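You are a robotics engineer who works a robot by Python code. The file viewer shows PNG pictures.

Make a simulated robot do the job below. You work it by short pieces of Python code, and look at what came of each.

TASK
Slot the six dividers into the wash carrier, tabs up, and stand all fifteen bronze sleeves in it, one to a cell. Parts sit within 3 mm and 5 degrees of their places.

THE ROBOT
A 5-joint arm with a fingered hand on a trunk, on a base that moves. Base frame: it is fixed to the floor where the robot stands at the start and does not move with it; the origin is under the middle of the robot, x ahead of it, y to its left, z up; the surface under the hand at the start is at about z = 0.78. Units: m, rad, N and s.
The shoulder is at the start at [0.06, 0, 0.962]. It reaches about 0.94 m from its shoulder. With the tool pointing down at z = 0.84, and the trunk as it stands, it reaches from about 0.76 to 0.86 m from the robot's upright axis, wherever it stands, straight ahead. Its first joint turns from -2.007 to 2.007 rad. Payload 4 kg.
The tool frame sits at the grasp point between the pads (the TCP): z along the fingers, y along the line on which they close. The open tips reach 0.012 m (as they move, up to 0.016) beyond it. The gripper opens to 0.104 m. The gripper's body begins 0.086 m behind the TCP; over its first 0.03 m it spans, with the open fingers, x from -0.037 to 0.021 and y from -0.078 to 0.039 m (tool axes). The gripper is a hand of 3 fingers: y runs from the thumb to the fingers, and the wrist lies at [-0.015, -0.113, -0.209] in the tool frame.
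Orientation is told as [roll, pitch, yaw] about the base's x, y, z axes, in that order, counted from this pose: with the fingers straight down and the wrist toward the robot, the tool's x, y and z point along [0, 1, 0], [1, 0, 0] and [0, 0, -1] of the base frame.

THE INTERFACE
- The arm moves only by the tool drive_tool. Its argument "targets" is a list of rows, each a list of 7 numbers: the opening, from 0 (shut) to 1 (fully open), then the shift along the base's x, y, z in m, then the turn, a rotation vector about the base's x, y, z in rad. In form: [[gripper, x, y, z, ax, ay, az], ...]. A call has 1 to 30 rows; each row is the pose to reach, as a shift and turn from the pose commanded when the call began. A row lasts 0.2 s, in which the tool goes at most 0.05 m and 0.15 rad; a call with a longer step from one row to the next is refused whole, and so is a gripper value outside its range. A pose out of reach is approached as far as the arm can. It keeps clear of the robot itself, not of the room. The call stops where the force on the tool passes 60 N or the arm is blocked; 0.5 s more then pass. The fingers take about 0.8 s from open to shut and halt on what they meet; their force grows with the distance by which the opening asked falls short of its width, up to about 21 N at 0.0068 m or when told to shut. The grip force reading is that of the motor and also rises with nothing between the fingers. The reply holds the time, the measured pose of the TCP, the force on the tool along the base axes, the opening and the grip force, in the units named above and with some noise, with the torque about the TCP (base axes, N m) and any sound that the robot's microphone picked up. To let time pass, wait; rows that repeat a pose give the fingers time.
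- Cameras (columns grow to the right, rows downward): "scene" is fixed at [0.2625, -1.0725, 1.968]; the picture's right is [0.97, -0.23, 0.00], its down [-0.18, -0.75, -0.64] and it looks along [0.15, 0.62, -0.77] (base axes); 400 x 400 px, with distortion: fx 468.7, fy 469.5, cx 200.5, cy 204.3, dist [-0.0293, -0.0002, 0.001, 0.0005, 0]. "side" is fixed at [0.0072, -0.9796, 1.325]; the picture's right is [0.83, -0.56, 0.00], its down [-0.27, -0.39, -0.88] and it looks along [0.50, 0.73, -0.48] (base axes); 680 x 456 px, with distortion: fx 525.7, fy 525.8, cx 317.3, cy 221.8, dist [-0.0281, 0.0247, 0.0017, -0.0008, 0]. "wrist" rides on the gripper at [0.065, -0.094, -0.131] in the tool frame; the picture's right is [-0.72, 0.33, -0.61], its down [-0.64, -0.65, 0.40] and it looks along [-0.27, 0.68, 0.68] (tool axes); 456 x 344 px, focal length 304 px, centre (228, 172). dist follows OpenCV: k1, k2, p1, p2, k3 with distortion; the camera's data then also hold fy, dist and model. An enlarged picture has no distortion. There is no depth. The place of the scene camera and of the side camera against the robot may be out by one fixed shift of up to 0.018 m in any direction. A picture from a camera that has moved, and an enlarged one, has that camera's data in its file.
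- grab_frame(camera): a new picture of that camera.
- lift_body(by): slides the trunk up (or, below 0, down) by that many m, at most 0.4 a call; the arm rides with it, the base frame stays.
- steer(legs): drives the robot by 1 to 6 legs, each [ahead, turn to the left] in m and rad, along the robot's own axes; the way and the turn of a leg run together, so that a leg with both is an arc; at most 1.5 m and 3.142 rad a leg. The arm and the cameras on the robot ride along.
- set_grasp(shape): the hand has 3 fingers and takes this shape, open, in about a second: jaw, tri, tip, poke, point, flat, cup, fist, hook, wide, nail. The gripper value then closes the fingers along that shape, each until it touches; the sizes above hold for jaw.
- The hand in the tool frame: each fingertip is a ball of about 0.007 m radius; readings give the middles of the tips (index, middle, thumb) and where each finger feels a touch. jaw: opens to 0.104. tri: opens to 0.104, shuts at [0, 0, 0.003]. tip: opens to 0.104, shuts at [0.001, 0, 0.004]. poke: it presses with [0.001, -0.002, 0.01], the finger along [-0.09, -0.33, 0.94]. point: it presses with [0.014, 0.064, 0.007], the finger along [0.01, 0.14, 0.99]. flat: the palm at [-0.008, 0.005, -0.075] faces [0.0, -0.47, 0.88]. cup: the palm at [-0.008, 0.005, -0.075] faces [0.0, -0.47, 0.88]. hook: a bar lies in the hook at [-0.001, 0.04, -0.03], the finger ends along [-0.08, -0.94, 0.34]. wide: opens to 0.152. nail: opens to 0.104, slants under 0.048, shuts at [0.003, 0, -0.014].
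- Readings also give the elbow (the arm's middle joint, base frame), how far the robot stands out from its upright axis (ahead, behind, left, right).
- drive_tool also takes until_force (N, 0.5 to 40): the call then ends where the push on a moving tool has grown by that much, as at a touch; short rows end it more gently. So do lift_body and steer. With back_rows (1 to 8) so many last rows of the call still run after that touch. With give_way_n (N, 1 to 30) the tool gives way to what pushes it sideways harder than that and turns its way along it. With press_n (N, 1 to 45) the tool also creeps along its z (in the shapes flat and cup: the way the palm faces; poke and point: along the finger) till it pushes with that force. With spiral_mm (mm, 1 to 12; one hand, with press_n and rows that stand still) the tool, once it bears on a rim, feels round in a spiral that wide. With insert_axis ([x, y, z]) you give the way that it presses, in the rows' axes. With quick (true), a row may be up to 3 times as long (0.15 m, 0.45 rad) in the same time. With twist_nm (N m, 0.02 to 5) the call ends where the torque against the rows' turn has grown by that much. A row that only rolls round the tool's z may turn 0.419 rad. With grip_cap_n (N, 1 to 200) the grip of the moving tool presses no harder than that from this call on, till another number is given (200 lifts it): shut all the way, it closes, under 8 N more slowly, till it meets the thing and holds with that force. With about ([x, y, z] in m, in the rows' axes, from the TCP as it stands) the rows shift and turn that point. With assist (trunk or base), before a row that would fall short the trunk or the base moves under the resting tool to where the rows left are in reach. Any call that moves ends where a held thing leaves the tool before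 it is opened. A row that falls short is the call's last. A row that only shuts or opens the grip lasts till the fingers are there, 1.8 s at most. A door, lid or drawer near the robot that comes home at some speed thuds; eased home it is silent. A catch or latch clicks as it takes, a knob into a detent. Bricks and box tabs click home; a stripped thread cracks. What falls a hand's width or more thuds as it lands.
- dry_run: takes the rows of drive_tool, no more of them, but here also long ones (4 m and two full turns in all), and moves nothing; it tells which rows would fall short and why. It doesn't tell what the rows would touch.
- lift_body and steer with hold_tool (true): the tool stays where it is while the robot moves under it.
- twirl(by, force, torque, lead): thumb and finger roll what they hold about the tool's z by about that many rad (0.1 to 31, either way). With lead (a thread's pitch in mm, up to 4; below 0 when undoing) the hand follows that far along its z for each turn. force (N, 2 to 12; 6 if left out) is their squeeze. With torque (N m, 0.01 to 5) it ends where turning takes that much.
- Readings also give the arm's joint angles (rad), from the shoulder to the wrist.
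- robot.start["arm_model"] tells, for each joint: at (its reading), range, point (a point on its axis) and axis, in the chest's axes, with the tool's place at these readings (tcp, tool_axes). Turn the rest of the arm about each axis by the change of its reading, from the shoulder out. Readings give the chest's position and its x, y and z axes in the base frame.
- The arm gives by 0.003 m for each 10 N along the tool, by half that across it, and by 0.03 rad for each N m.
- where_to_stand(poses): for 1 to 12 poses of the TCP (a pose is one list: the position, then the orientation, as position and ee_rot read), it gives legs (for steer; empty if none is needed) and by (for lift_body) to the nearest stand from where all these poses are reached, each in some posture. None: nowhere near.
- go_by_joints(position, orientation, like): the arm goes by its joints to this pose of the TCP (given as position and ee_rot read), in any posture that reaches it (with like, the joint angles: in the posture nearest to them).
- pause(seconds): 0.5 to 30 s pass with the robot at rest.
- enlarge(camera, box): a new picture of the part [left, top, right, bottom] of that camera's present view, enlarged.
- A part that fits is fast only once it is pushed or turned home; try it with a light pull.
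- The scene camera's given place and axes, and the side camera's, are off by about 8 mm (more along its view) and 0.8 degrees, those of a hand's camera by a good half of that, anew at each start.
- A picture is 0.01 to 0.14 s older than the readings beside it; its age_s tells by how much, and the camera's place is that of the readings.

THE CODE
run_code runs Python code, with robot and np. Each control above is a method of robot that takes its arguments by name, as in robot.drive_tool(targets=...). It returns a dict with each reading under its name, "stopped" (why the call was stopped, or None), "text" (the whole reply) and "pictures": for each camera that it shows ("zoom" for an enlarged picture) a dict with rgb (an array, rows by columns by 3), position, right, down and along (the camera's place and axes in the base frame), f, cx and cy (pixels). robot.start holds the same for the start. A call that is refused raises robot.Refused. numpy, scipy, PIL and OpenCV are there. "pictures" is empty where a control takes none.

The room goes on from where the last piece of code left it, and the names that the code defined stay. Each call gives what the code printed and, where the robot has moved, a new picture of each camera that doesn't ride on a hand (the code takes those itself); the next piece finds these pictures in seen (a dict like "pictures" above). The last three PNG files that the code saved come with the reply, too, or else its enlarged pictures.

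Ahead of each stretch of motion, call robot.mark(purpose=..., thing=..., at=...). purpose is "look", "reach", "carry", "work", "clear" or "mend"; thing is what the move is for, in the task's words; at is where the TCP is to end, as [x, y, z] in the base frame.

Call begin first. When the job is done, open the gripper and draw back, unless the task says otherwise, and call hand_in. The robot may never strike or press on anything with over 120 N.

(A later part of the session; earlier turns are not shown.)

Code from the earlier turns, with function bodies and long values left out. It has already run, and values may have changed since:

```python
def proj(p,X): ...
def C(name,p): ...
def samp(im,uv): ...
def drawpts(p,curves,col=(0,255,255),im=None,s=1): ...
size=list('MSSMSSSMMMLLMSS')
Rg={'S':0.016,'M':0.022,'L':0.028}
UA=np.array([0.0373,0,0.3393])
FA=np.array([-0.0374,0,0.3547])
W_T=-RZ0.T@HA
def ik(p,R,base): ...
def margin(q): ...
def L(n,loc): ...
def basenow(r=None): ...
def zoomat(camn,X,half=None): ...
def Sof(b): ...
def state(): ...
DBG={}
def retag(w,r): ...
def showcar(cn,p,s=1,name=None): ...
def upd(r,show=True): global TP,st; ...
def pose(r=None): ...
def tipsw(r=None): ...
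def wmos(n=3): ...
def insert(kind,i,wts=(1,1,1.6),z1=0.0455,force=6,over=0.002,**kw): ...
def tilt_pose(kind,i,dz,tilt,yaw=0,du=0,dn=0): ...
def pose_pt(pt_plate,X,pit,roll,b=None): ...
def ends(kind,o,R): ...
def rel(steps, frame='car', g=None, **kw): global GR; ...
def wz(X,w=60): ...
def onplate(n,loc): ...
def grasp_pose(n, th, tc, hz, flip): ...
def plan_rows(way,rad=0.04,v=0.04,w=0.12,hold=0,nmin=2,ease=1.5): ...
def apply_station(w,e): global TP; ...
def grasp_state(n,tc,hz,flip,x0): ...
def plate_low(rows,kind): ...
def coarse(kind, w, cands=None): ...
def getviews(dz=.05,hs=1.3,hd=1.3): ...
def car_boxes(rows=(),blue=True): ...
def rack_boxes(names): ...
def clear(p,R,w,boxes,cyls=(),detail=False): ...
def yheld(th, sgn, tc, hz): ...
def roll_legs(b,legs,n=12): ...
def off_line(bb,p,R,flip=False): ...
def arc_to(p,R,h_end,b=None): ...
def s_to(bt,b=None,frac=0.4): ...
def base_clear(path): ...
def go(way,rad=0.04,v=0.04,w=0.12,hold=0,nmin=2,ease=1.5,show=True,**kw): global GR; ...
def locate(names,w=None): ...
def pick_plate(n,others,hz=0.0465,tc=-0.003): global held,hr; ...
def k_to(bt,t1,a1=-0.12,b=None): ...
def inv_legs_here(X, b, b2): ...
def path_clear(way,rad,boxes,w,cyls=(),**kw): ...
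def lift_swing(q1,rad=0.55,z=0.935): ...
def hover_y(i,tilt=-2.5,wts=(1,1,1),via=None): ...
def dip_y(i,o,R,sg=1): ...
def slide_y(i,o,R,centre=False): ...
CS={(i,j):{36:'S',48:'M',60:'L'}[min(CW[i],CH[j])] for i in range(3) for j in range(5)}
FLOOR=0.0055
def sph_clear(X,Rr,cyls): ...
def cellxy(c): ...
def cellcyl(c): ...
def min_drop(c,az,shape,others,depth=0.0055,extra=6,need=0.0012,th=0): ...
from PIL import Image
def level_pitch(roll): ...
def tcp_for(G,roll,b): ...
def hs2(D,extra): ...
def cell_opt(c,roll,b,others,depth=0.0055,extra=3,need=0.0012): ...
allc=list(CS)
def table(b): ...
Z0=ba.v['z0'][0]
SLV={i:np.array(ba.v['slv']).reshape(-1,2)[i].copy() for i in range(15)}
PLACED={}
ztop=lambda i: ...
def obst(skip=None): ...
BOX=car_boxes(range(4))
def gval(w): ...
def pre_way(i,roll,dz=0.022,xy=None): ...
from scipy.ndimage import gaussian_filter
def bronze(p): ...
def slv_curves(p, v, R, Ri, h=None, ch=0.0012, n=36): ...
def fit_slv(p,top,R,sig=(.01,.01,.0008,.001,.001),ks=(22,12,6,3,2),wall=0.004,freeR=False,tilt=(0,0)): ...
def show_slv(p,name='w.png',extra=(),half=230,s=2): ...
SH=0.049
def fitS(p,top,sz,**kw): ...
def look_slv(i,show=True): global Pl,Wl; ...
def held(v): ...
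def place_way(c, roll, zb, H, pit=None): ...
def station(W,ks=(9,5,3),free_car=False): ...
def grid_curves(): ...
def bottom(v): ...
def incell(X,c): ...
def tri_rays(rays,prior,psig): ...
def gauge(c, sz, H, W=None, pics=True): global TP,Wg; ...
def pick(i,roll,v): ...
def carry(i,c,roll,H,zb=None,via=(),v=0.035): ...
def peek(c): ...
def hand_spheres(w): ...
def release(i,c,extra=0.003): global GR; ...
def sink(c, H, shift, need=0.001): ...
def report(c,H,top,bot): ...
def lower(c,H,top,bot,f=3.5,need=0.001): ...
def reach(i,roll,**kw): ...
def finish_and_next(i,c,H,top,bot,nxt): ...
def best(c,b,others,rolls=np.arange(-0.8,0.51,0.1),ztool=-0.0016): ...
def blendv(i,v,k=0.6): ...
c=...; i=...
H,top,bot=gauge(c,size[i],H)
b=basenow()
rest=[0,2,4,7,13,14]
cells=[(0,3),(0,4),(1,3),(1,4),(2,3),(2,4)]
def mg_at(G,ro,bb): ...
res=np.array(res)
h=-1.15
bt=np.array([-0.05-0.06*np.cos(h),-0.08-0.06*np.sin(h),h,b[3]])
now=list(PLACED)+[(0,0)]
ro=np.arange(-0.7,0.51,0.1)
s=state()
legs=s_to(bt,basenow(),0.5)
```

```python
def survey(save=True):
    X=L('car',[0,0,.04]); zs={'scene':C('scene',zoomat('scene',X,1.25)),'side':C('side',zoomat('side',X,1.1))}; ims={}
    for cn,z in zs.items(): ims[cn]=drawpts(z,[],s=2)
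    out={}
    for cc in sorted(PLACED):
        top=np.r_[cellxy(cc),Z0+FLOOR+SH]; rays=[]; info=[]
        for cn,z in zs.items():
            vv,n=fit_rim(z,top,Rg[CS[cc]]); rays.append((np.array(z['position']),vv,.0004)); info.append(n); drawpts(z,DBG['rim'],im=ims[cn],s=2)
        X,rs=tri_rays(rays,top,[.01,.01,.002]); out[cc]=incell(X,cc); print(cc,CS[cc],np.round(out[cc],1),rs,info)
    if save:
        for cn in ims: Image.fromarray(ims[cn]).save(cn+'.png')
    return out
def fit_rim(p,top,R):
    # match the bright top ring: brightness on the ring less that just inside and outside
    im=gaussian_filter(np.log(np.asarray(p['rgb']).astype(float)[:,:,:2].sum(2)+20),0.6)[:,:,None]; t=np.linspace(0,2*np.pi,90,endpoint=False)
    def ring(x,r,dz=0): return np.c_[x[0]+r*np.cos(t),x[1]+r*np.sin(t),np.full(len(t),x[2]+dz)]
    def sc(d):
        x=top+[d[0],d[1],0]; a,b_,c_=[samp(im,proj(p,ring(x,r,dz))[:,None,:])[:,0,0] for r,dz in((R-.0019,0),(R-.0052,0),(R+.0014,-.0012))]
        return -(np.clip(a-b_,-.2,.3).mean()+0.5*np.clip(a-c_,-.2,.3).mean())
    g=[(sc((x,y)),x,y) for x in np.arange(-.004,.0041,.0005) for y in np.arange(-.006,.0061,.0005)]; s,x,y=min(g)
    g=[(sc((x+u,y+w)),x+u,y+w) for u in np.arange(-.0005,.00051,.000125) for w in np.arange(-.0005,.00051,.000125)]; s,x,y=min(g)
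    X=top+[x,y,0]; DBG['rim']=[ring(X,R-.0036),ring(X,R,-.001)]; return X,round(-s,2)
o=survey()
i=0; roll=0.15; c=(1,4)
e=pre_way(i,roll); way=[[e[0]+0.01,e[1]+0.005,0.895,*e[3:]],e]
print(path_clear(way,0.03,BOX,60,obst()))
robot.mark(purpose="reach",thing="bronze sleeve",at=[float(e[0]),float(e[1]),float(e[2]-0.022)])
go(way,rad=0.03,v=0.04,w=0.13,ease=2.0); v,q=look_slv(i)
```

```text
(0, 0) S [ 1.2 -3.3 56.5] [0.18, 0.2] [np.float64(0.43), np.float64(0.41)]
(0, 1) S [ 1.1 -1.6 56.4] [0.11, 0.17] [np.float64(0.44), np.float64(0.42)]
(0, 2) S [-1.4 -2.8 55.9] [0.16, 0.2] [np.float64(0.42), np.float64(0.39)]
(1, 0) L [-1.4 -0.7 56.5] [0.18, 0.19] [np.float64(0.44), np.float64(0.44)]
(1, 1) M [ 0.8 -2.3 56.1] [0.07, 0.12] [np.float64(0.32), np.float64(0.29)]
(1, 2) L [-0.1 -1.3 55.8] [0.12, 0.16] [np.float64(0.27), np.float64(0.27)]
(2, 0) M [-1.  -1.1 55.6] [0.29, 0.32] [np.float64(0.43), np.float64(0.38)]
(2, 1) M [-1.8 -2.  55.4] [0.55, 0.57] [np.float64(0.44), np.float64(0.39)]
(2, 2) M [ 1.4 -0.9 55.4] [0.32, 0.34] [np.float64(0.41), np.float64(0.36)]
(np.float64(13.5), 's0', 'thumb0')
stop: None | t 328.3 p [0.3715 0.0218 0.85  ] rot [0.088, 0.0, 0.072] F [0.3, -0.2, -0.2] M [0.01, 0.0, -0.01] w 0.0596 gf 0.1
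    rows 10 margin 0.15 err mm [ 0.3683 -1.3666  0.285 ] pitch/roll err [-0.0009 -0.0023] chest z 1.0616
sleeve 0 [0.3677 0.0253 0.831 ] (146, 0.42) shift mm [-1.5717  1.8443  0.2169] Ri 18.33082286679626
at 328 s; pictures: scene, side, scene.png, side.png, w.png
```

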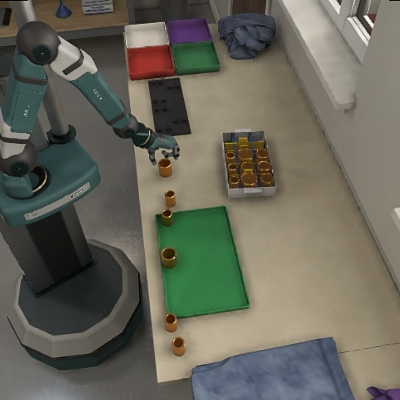

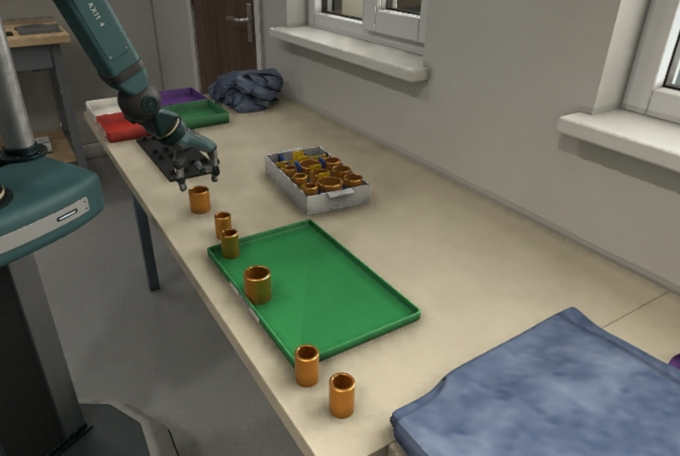

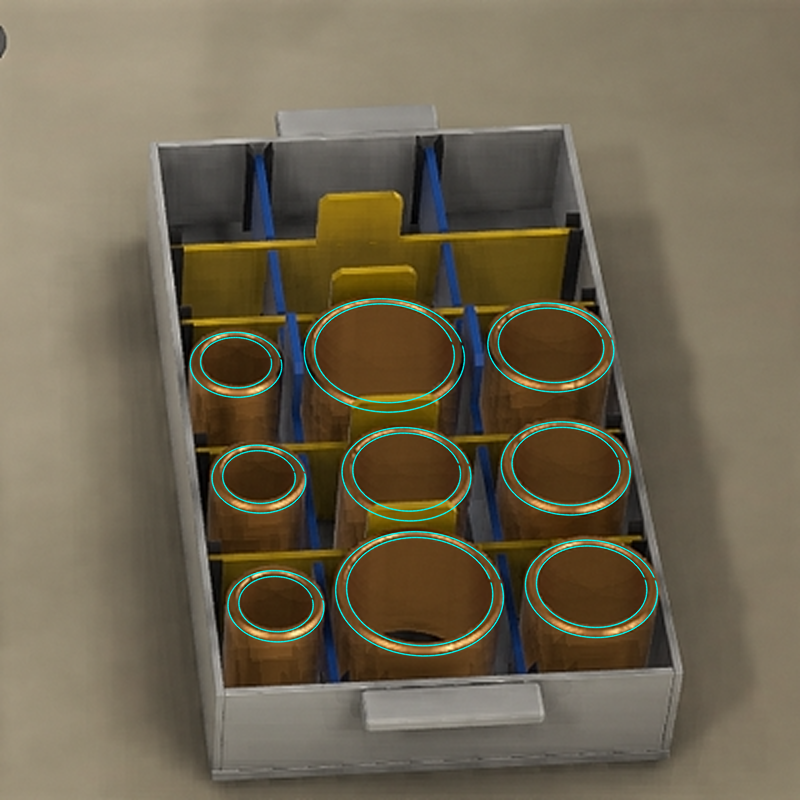

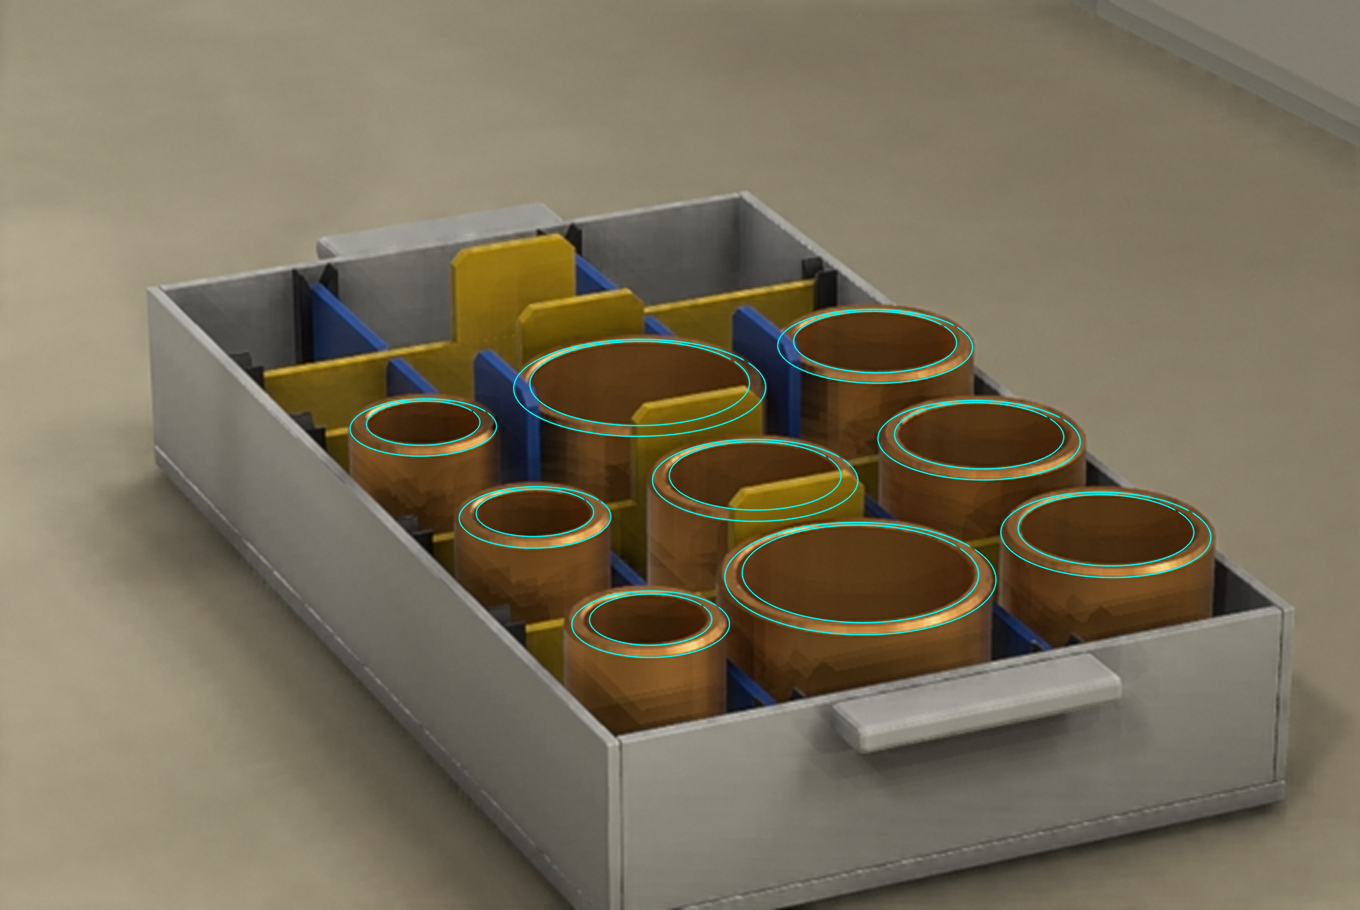

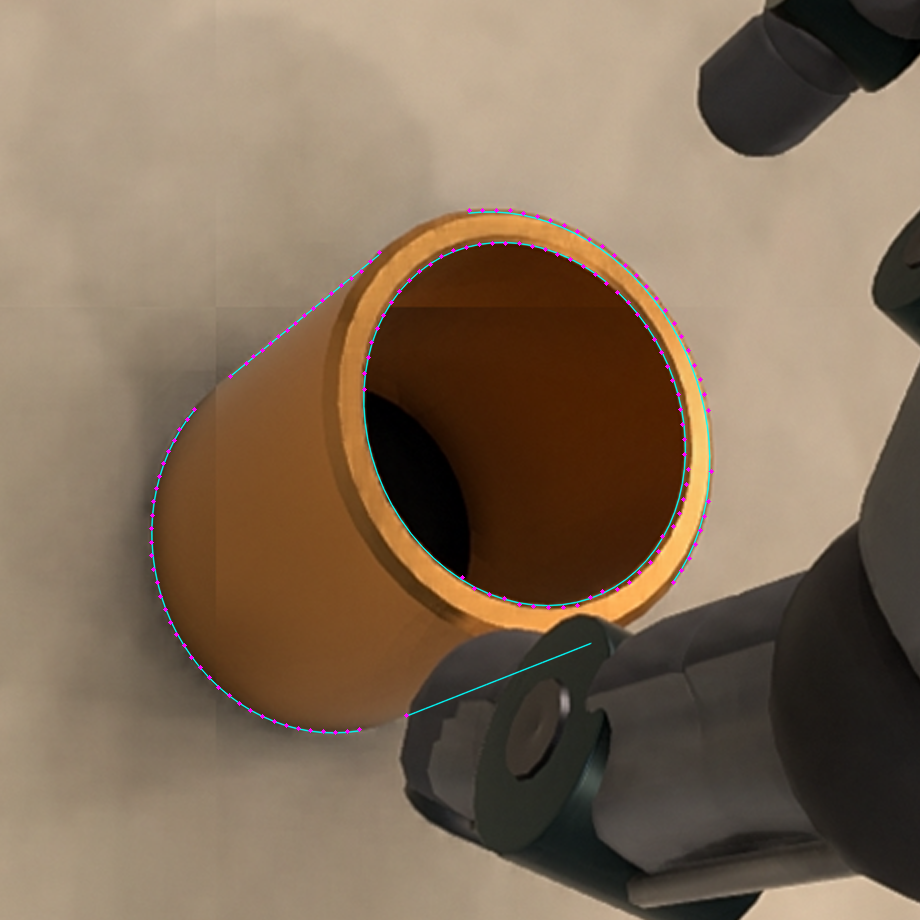

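```python
H=pick(i,roll,blendv(i,v,0.8))
carry(i,c,roll,H)
H,top,bot=gauge(c,size[i],H); report(c,H,top,bot)
```

```text
clear at grasp (np.float64(106.8), 's2', 'middle0')
stop: None | t 329.4 p [0.3694 0.0245 0.8265] rot [0.091, 0.003, 0.075] F [0.6, -0.7, 0.4] M [0.0, -0.01, 0.05] w 0.0596 gf 0.1
    rows 3 margin 0.15 err mm [-0.2563 -0.3499 -1.2269] pitch/roll err [0.0018 0.0021] chest z 1.0616
stop: None | t 330.7 p [0.3693 0.0244 0.8263] rot [0.091, 0.003, 0.075] F [-0.5, 0.1, -0.3] M [-0.01, -0.01, 0.01] w 0.0394 gf 10.2
    {'mean force': [-0.07, 0.0, 0.09], 'touch': [[-0.0001, 0.0206, 0.0037], None, [0.0001, -0.0238, 0.0022]]}
    tips [[0.0, 0.0258, 0.0041], [-0.0095, -0.0038, -0.0492], [-0.0006, -0.0284, 0.0034]]
held [ 0.7168 -2.1444 -3.1711] [ 0.0918 -0.0021 -0.9958] (118, 0.31) tips mid -1.3000000000000007
sleeve gap mm 8.23502518788336
stop: None | t 334.3 p [0.6625 0.0918 0.901 ] rot [0.092, -0.003, 0.089] F [0.7, -0.1, -2.4] M [0.01, 0.01, -0.01] w 0.0389 gf 10.7
    {'touch': [[-0.0005, 0.0215, 0.0039], None, [-0.0002, -0.0227, 0.0034]]}
    rows 13 margin 0.15 err mm [ 0.141  -0.1225  2.484 ] pitch/roll err [-0.0026  0.001 ] chest z 1.0616
[[0.0001, 0.0247, 0.0039], [-0.0087, -0.0024, -0.0579], [-0.0006, -0.0284, 0.0034]]
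station mm/mrad [-0.0025 -0.2081 -0.5757 -0.0069  0.0524  0.1196] sd [0.5075 0.3246 0.5481 0.8837 0.9719 0.858 ] n 27 rms 0.55
fits [(115, 0.22), (161, 0.41), (152, 0.58)] ray misses [0.14, 0.23, 0.35] | wrist-only top [ -0.9137   0.5403 123.6533]
top [  1.2846  -0.1152 120.5302] bottom [ 1.7867 -0.0112 71.5329] in tool [ 0.4345 -0.9291 -1.8199] tilt deg [ 0.0248 -0.5991] tips mid y -1.850000000000001
az 14.4 shift [-1.6075  0.3072  0.    ] down 65.0 left 1.0
at 334 s; pictures: scene, side, w.png, scene.png, side.png
```

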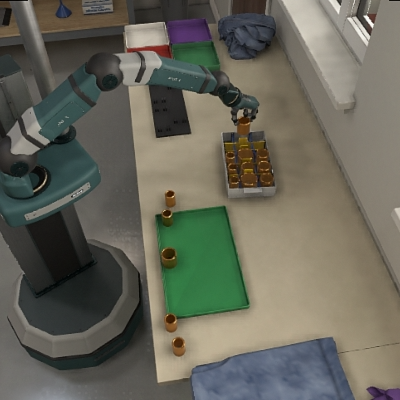

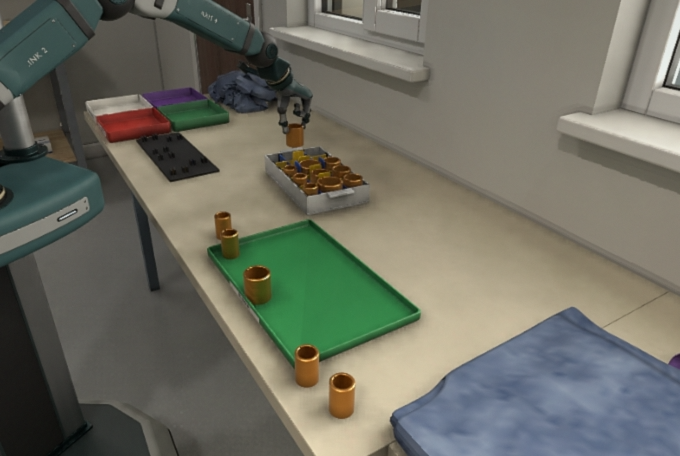

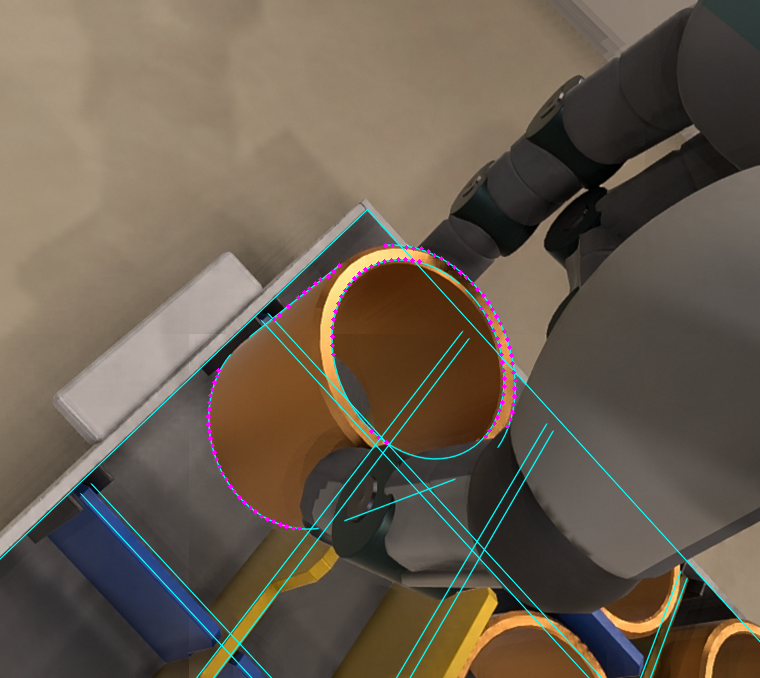

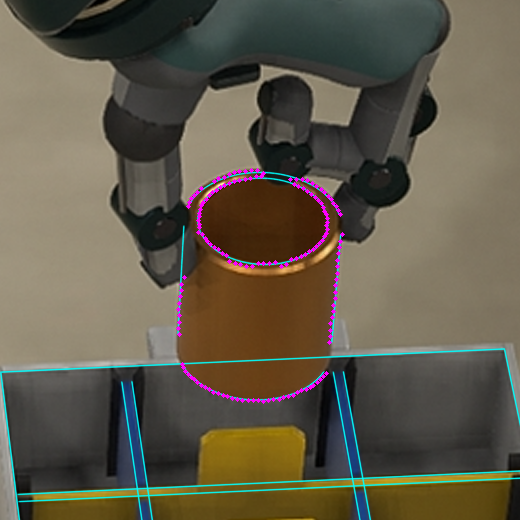

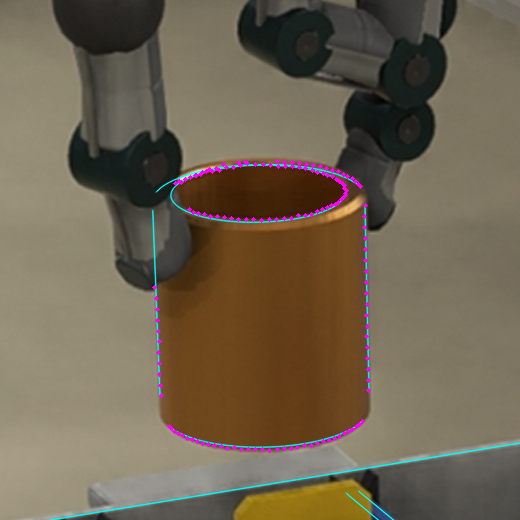

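```python
v=finish_and_next(i,c,H,top,bot,(2,0.15))
if v is not None: i=2; roll=0.15; c=(1,3)
```

```text
shift [-1.6075  0.3072  0.    ] down 65.0 left 1.0
stop: None | t 337.5 p [0.6604 0.0926 0.8345] rot [0.092, -0.001, 0.089] F [-0.2, 0.0, -1.5] M [0.0, 0.02, 0.03] w 0.0389 gf 10.2
    {'touch': [[-0.0004, 0.0215, 0.0045], None, [-0.0002, -0.0243, 0.004]]}
went down 65.6 [[0.0001, 0.0247, 0.0039], [-0.0087, -0.0024, -0.0579], [-0.0006, -0.0284, 0.0034]]
down ok True
stop: None | t 339.1 p [0.6601 0.0925 0.8368] rot [0.092, -0.003, 0.089] F [-0.3, -0.9, 0.2] M [0.0, 0.0, -0.01] w 0.0461 gf 0.1
   tips [[-0.0001, 0.0301, 0.003], [-0.0097, -0.0042, -0.0477], [0.0001, -0.0314, 0.0027]]
clear (np.float64(13.4), 's2', 'thumb0')
stop: None | t 342.7 p [ 0.3644 -0.1162  0.8489] rot [0.088, 0.002, -0.253] F [-0.1, -0.6, -0.4] M [0.0, 0.0, 0.01] w 0.0468 gf 0.0
    rows 12 margin 0.09 err mm [ 1.09   -0.3773 -0.8221] pitch/roll err [ 0.0038 -0.0041] chest z 1.0616
sleeve 2 [ 0.3609 -0.1129  0.8308] (144, 0.23) shift mm [-0.8326  2.0709  0.0992] Ri 12.336449058086869
at 343 s; pictures: scene, side, side.png, w.png
```

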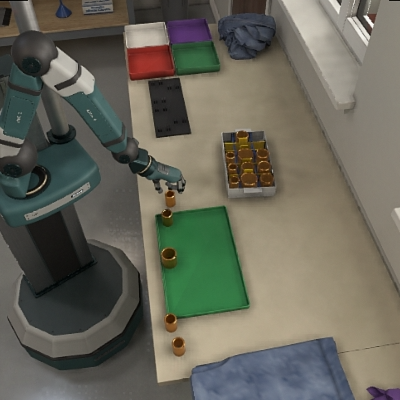

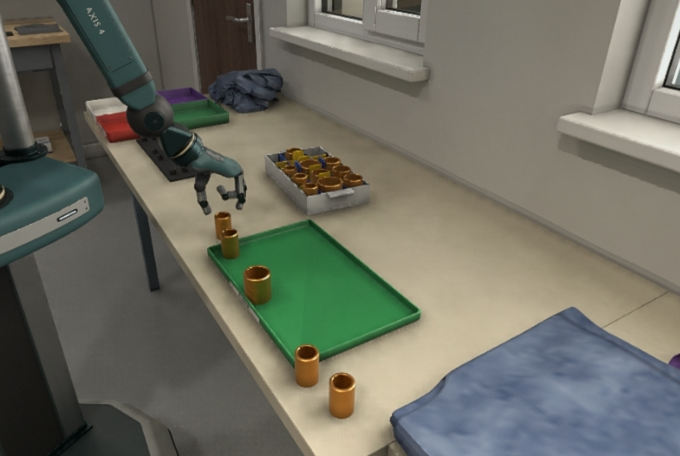

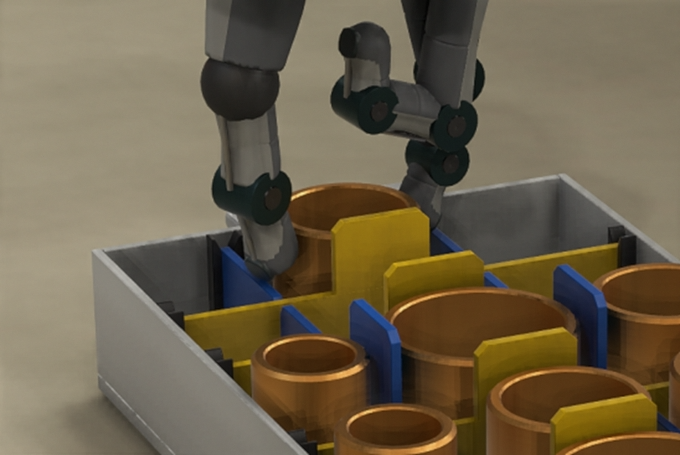

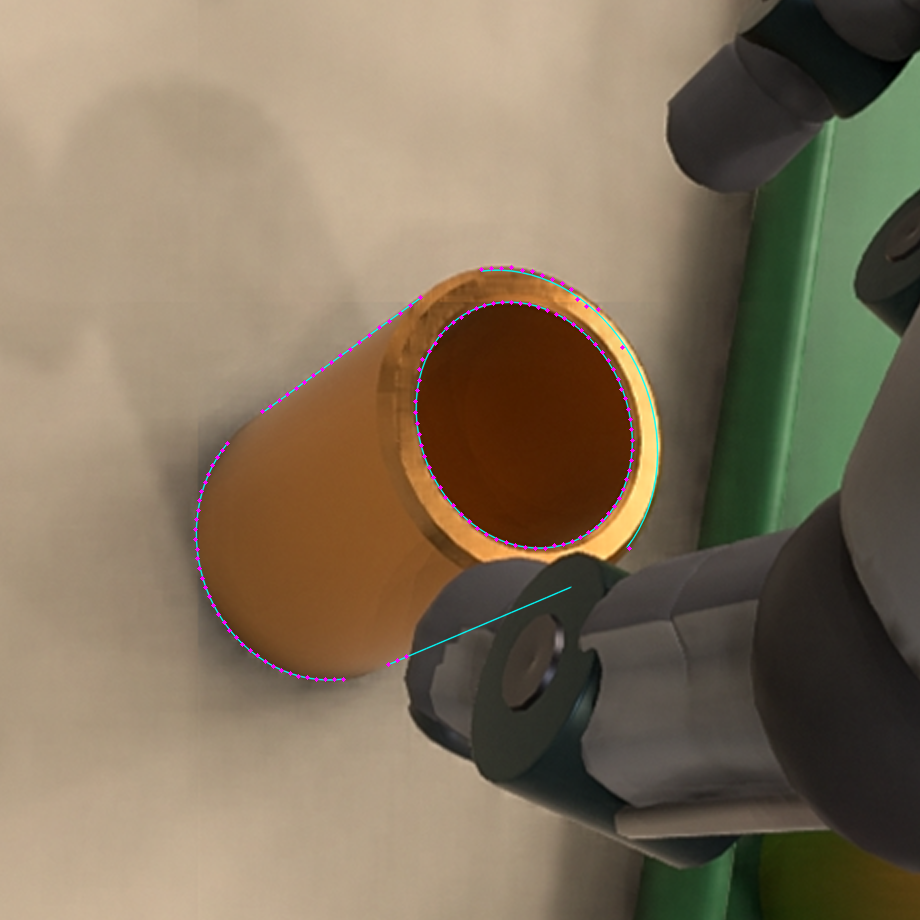

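```python
H=pick(i,roll,v)
carry(i,c,roll,H)
H,top,bot=gauge(c,size[i],H); report(c,H,top,bot)
```

```text
clear at grasp (np.float64(50.7), 's4', 'middle0')
stop: None | t 343.7 p [ 0.3632 -0.1134  0.8267] rot [0.092, 0.001, -0.25] F [-0.5, -0.7, -0.1] M [-0.01, 0.03, 0.01] w 0.0468 gf 0.1
    rows 3 margin 0.09 err mm [ 0.651   0.3195 -0.9765] pitch/roll err [-0.0003 -0.0002] chest z 1.0616
stop: None | t 345.2 p [ 0.3631 -0.1134  0.8267] rot [0.092, 0.001, -0.25] F [-0.8, 0.0, -0.4] M [0.0, 0.0, 0.02] w 0.0281 gf 9.7
    {'mean force': [0.01, 0.08, 0.22], 'touch': [[0.001, 0.0159, 0.0043], None, [0.0001, -0.0163, 0.003]]}
    tips [[-0.0008, 0.0203, 0.0035], [-0.0081, -0.0048, -0.0517], [0.0004, -0.0217, 0.0024]]
held [-0.5868 -1.0866 -2.8132] [ 0.0913  0.002  -0.9958] (137, 0.24) tips mid -0.700000000000001
sleeve gap mm 8.255339617985477
stop: None | t 348.7 p [0.6538 0.0481 0.8995] rot [0.09, 0.0, 0.031] F [-0.4, -0.7, -1.8] M [0.0, 0.0, 0.0] w 0.0258 gf 10.3
    {'touch': [[0.0, 0.0161, 0.0036], None, [-0.0003, -0.0168, 0.0026]]}
    rows 14 margin 0.09 err mm [-0.402  -0.5408  0.5379] pitch/roll err [-0.0011  0.    ] chest z 1.0616
[[-0.0008, 0.0203, 0.0035], [-0.0081, -0.0026, -0.0591], [0.0015, -0.0222, 0.0036]]
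station mm/mrad [ 1.101  -0.6964 -0.6066  0.0289 -0.2734  0.7975] sd [0.3406 0.2279 0.3821 0.9043 0.966  0.7212] n 175 rms 0.29
fits [(127, 0.25), (143, 0.31), (145, 0.51)] ray misses [0.19, 0.28, 0.48] | wrist-only top [  0.0147  -0.6751 120.6306]
top [  0.4737  -0.7761 120.2604] bottom [ 0.4635  0.2692 71.2716] in tool [-0.2676 -1.6031 -3.092 ] tilt deg [ 1.2081 -0.1866] tips mid y -0.9500000000000012
az 11.2 shift [-0.4532  0.1195  0.    ] down 64.8 left 1.0
at 349 s; pictures: scene, side, w.png, scene.png, side.png
```

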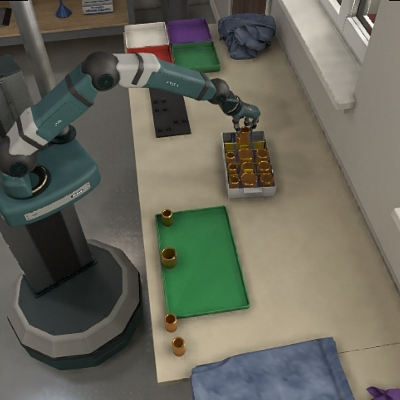

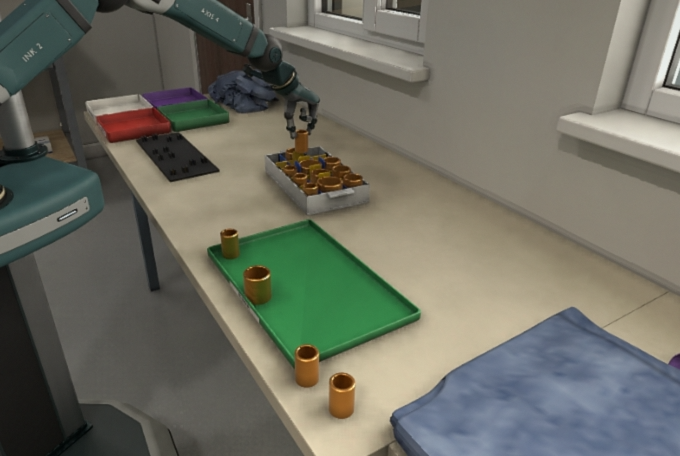

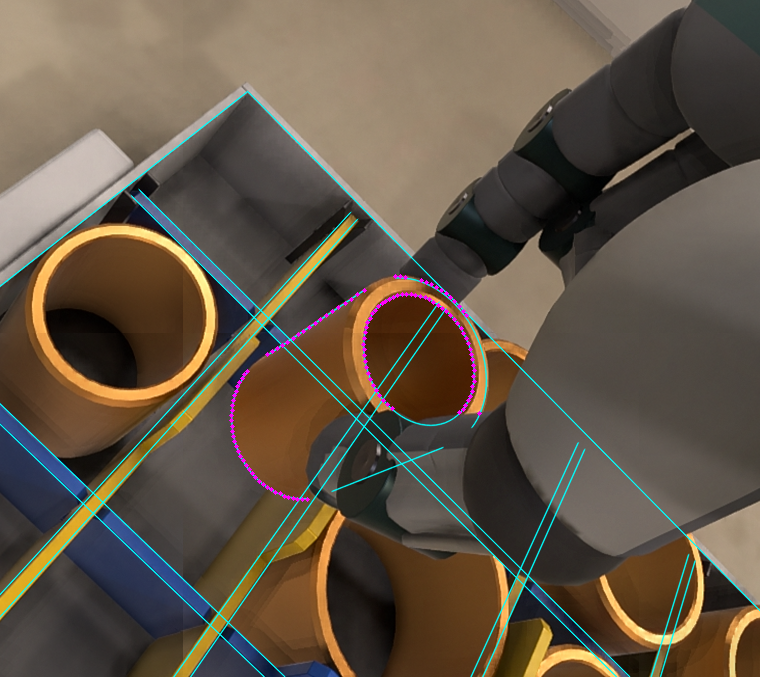

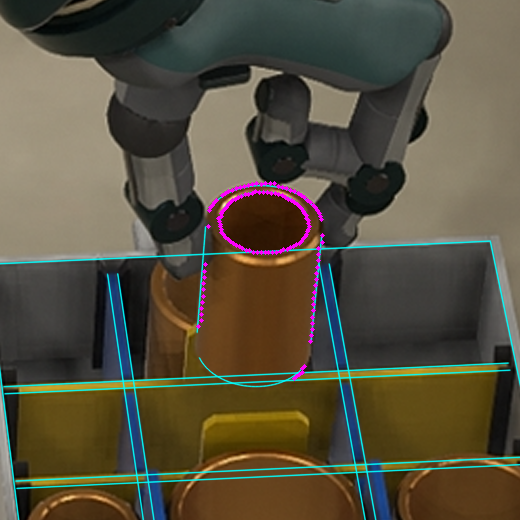

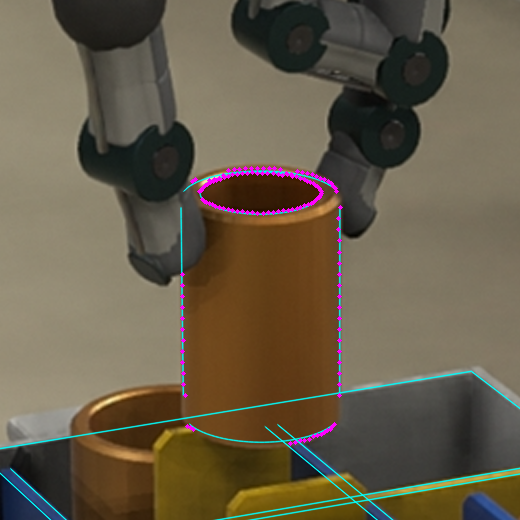

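```python
DEPTH=0.0058
v=finish_and_next(i,c,H,top,bot,(4,0.0))
if v is not None: i=4; roll=0.0; c=(2,3)
```

```text
shift [-0.4532  0.1195  0.    ] down 64.8 left 1.0
stop: None | t 351.7 p [0.6532 0.0495 0.8348] rot [0.09, 0.0, 0.031] F [-0.5, 0.5, -0.7] M [-0.03, -0.02, -0.03] w 0.0258 gf 10.2
    {'touch': [[0.0007, 0.0157, 0.004], None, [0.0002, -0.0171, 0.0028]]}
went down 65.1 [[-0.0008, 0.0203, 0.0035], [-0.0081, -0.0026, -0.0591], [0.0015, -0.0222, 0.0036]]
down ok True
stop: None | t 353.4 p [0.6534 0.0486 0.8349] rot [0.09, 0.0, 0.031] F [0.6, -0.4, 0.2] M [0.01, -0.03, 0.02] w 0.0369 gf 0.1
   tips [[-0.0007, 0.0249, 0.004], [-0.0088, -0.0037, -0.0487], [0.0006, -0.0255, 0.0029]]
clear (np.float64(13.8), 's4', 'thumb0')
stop: None | t 356.4 p [ 0.3402 -0.1942  0.8558] rot [-0.001, 0.003, -0.323] F [0.2, -0.1, 0.4] M [0.04, -0.01, -0.01] w 0.0482 gf 0.0
    rows 13 margin 0.08 err mm [-0.2964  0.3122  0.767 ] pitch/roll err [0.0014 0.0005] chest z 1.0616
sleeve 4 [ 0.3376 -0.1929  0.8356] (91, 0.25) shift mm [-1.1825  0.9126  0.0339] Ri 12.32680562932629
at 356 s; pictures: scene, side, side.png, w.png
```

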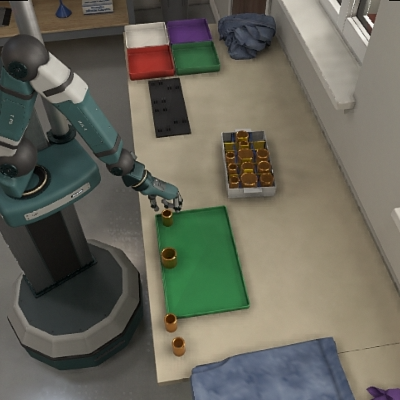

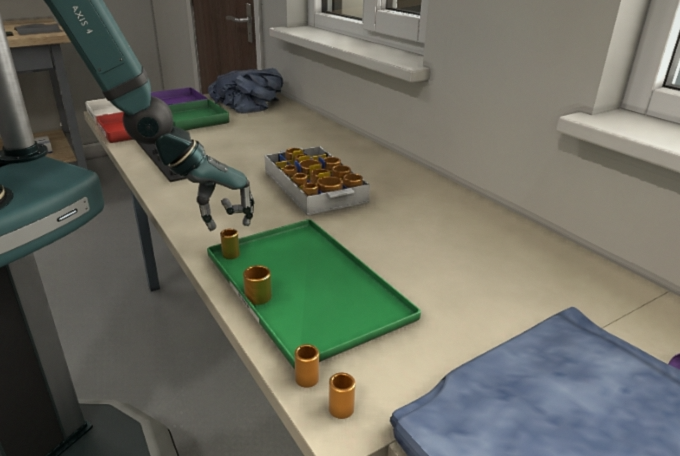

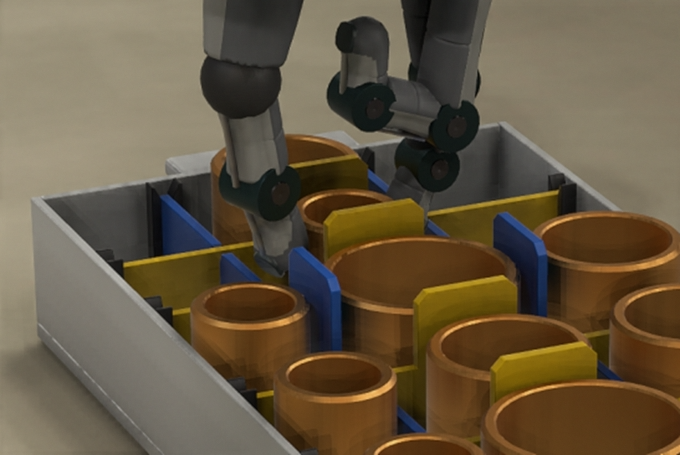

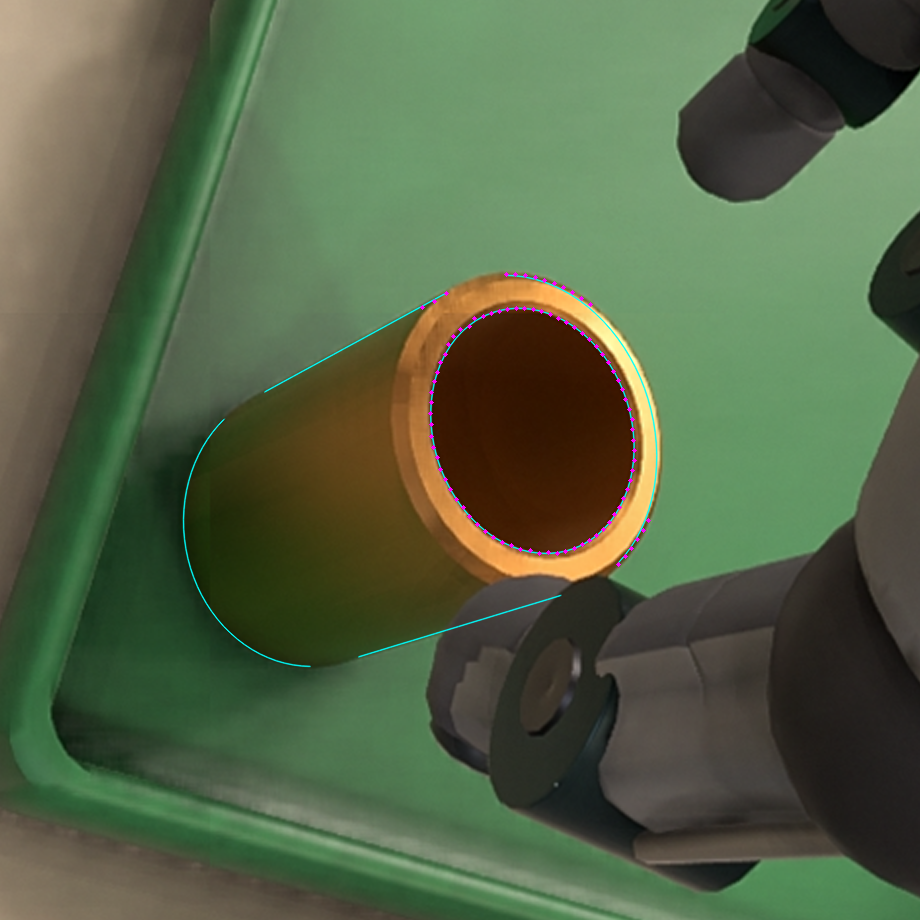

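```python
H=pick(i,roll,v)
carry(i,c,roll,H,zb=0.070)
H,top,bot=gauge(c,size[i],H); report(c,H,top,bot)
```

```text
clear at grasp (np.float64(106.9), 's7', 'middle1')
stop: None | t 357.3 p [ 0.3393 -0.1932  0.8328] rot [-0.001, 0.005, -0.323] F [0.7, 0.2, 0.7] M [-0.01, 0.01, 0.01] w 0.0482 gf 0.0
    rows 3 margin 0.07 err mm [-0.0147  0.4078 -0.2195] pitch/roll err [0.003  0.0027] chest z 1.0616
stop: None | t 359.0 p [ 0.3394 -0.1933  0.8333] rot [-0.001, 0.003, -0.323] F [-0.4, -1.3, -1.2] M [0.01, -0.02, 0.0] w 0.027 gf 10.3
    {'mean force': [0.04, -0.1, 0.26], 'touch': [[0.0, 0.0151, 0.0038], None, [0.0012, -0.0175, 0.003]]}
    tips [[-0.0003, 0.0195, 0.0047], [-0.0094, -0.0041, -0.0531], [-0.0004, -0.0228, 0.0037]]
held [ 0.027  -1.5507 -0.8451] [-0.0002 -0.0015 -1.    ] (93, 0.26) tips mid -1.6500000000000004
sleeve gap mm 15.845315120687788
stop: None | t 363.5 p [0.7095 0.0388 0.8992] rot [0.001, -0.003, 0.135] F [-0.1, 0.4, -2.1] M [0.04, 0.01, 0.01] w 0.0265 gf 9.8
    {'touch': [[0.0002, 0.0156, 0.0044], None, [0.0, -0.0183, 0.0026]]}
    rows 17 margin 0.07 err mm [-1.2198  0.1275 -0.6473] pitch/roll err [-0.0029  0.0006] chest z 1.0616
[[-0.0003, 0.0195, 0.0047], [-0.0092, -0.0032, -0.0593], [-0.0004, -0.0228, 0.0037]]
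station mm/mrad [ 2.2979 -1.1479 -0.5428 -0.1489 -0.3686  0.6014] sd [0.4883 0.2338 0.6621 0.9297 0.977  0.8213] n 108 rms 0.37
fits [(150, 0.29), (146, 0.29), (139, 0.49)] ray misses [0.17, 0.36, 0.39] | wrist-only top [ -0.8427  -0.0584 119.7516]
top [  0.2462  -0.3746 118.4782] bottom [ 0.2715 -1.0476 69.4828] in tool [ 0.7348 -2.3616 -1.4758] tilt deg [-0.7813  0.0984] tips mid y -1.6500000000000004
az 17.1 shift [-0.1232  0.8773  0.    ] down 60.0 left 4.0
at 364 s; pictures: scene, side, w.png, scene.png, side.png
```

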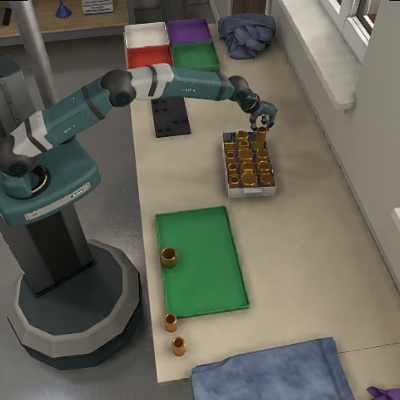

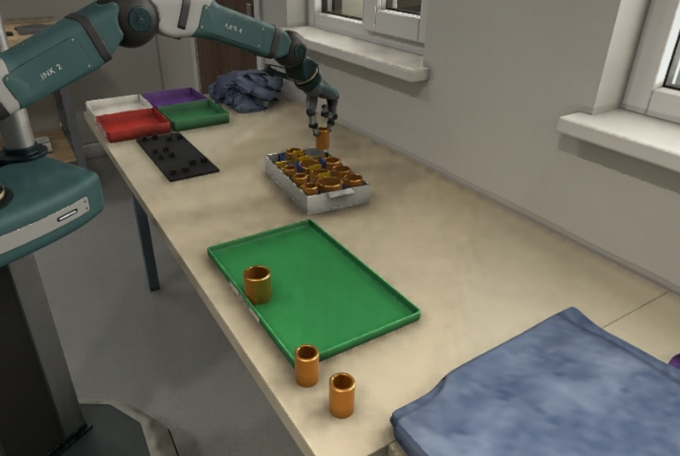

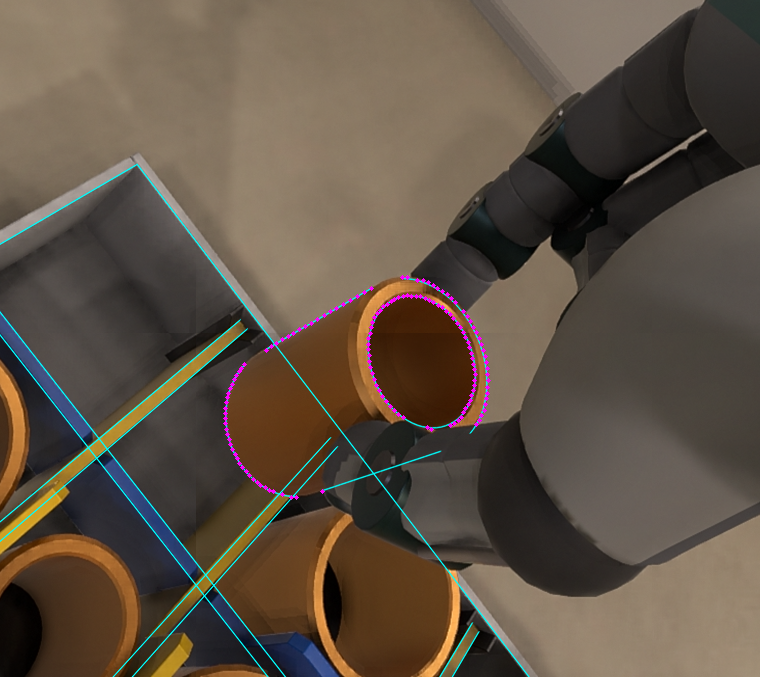

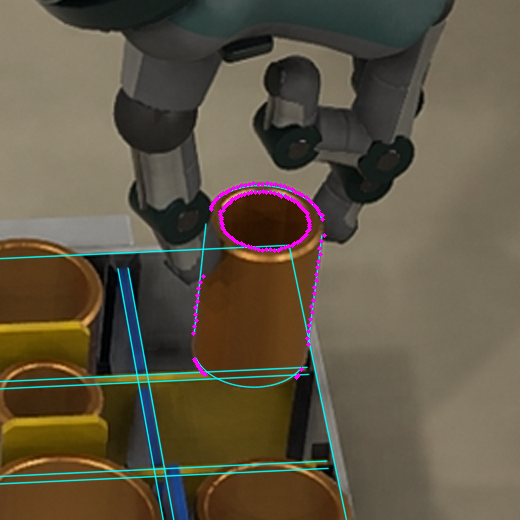

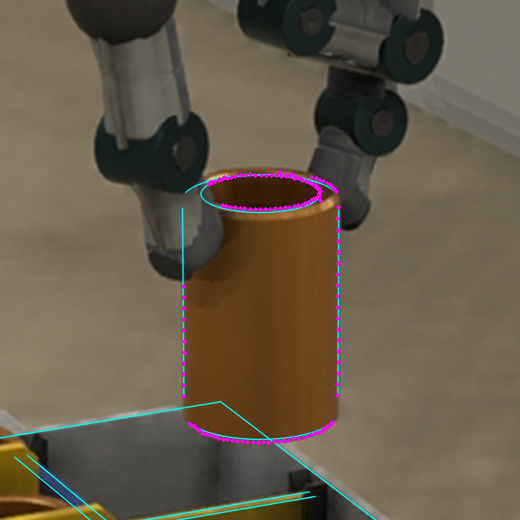

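```python
DEPTH=0.0063
v=finish_and_next(i,c,H,top,bot,(7,-0.25))
if v is not None: i=7; roll=-0.25; c=(2,4)
```

```text
shift [-0.1232  0.8773  0.    ] down 60.0 left 4.0
stop: None | t 366.5 p [0.7102 0.0395 0.8392] rot [0.001, -0.001, 0.137] F [-0.9, 0.0, -1.9] M [0.04, -0.01, 0.03] w 0.0265 gf 10.6
    {'touch': [[0.0003, 0.0148, 0.0041], None, [0.0002, -0.0184, 0.0037]]}
went down 60.4 [[-0.0003, 0.0195, 0.0047], [-0.0092, -0.0032, -0.0593], [-0.0003, -0.0231, 0.0033]]
down ok True
stop: None | t 368.0 p [0.7097 0.0395 0.84  ] rot [0.001, -0.001, 0.137] F [0.1, 0.2, 0.0] M [0.03, -0.01, -0.01] w 0.0368 gf 0.1
    {'touch': [None, None, [0.0003, -0.0192, 0.0031]]}
   tips [[-0.0002, 0.0254, 0.004], [-0.0082, -0.0046, -0.0492], [-0.0009, -0.0253, 0.003]]
clear (np.float64(13.5), 's7', 'thumb0')
stop: None | t 372.2 p [ 0.3204 -0.3414  0.8549] rot [-0.154, 0.0, -0.427] F [0.1, -0.1, 0.5] M [0.0, -0.03, -0.02] w 0.0585 gf 0.0
    rows 16 margin 0.22 err mm [ 0.036  -1.7659  0.3782] pitch/roll err [-0.0001 -0.0017] chest z 1.0616
sleeve 7 [ 0.3182 -0.3385  0.8354] (125, 0.31) shift mm [-0.4056  0.7702 -0.0916] Ri 18.260305091479932
at 372 s; pictures: scene, side, side.png, w.png
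```

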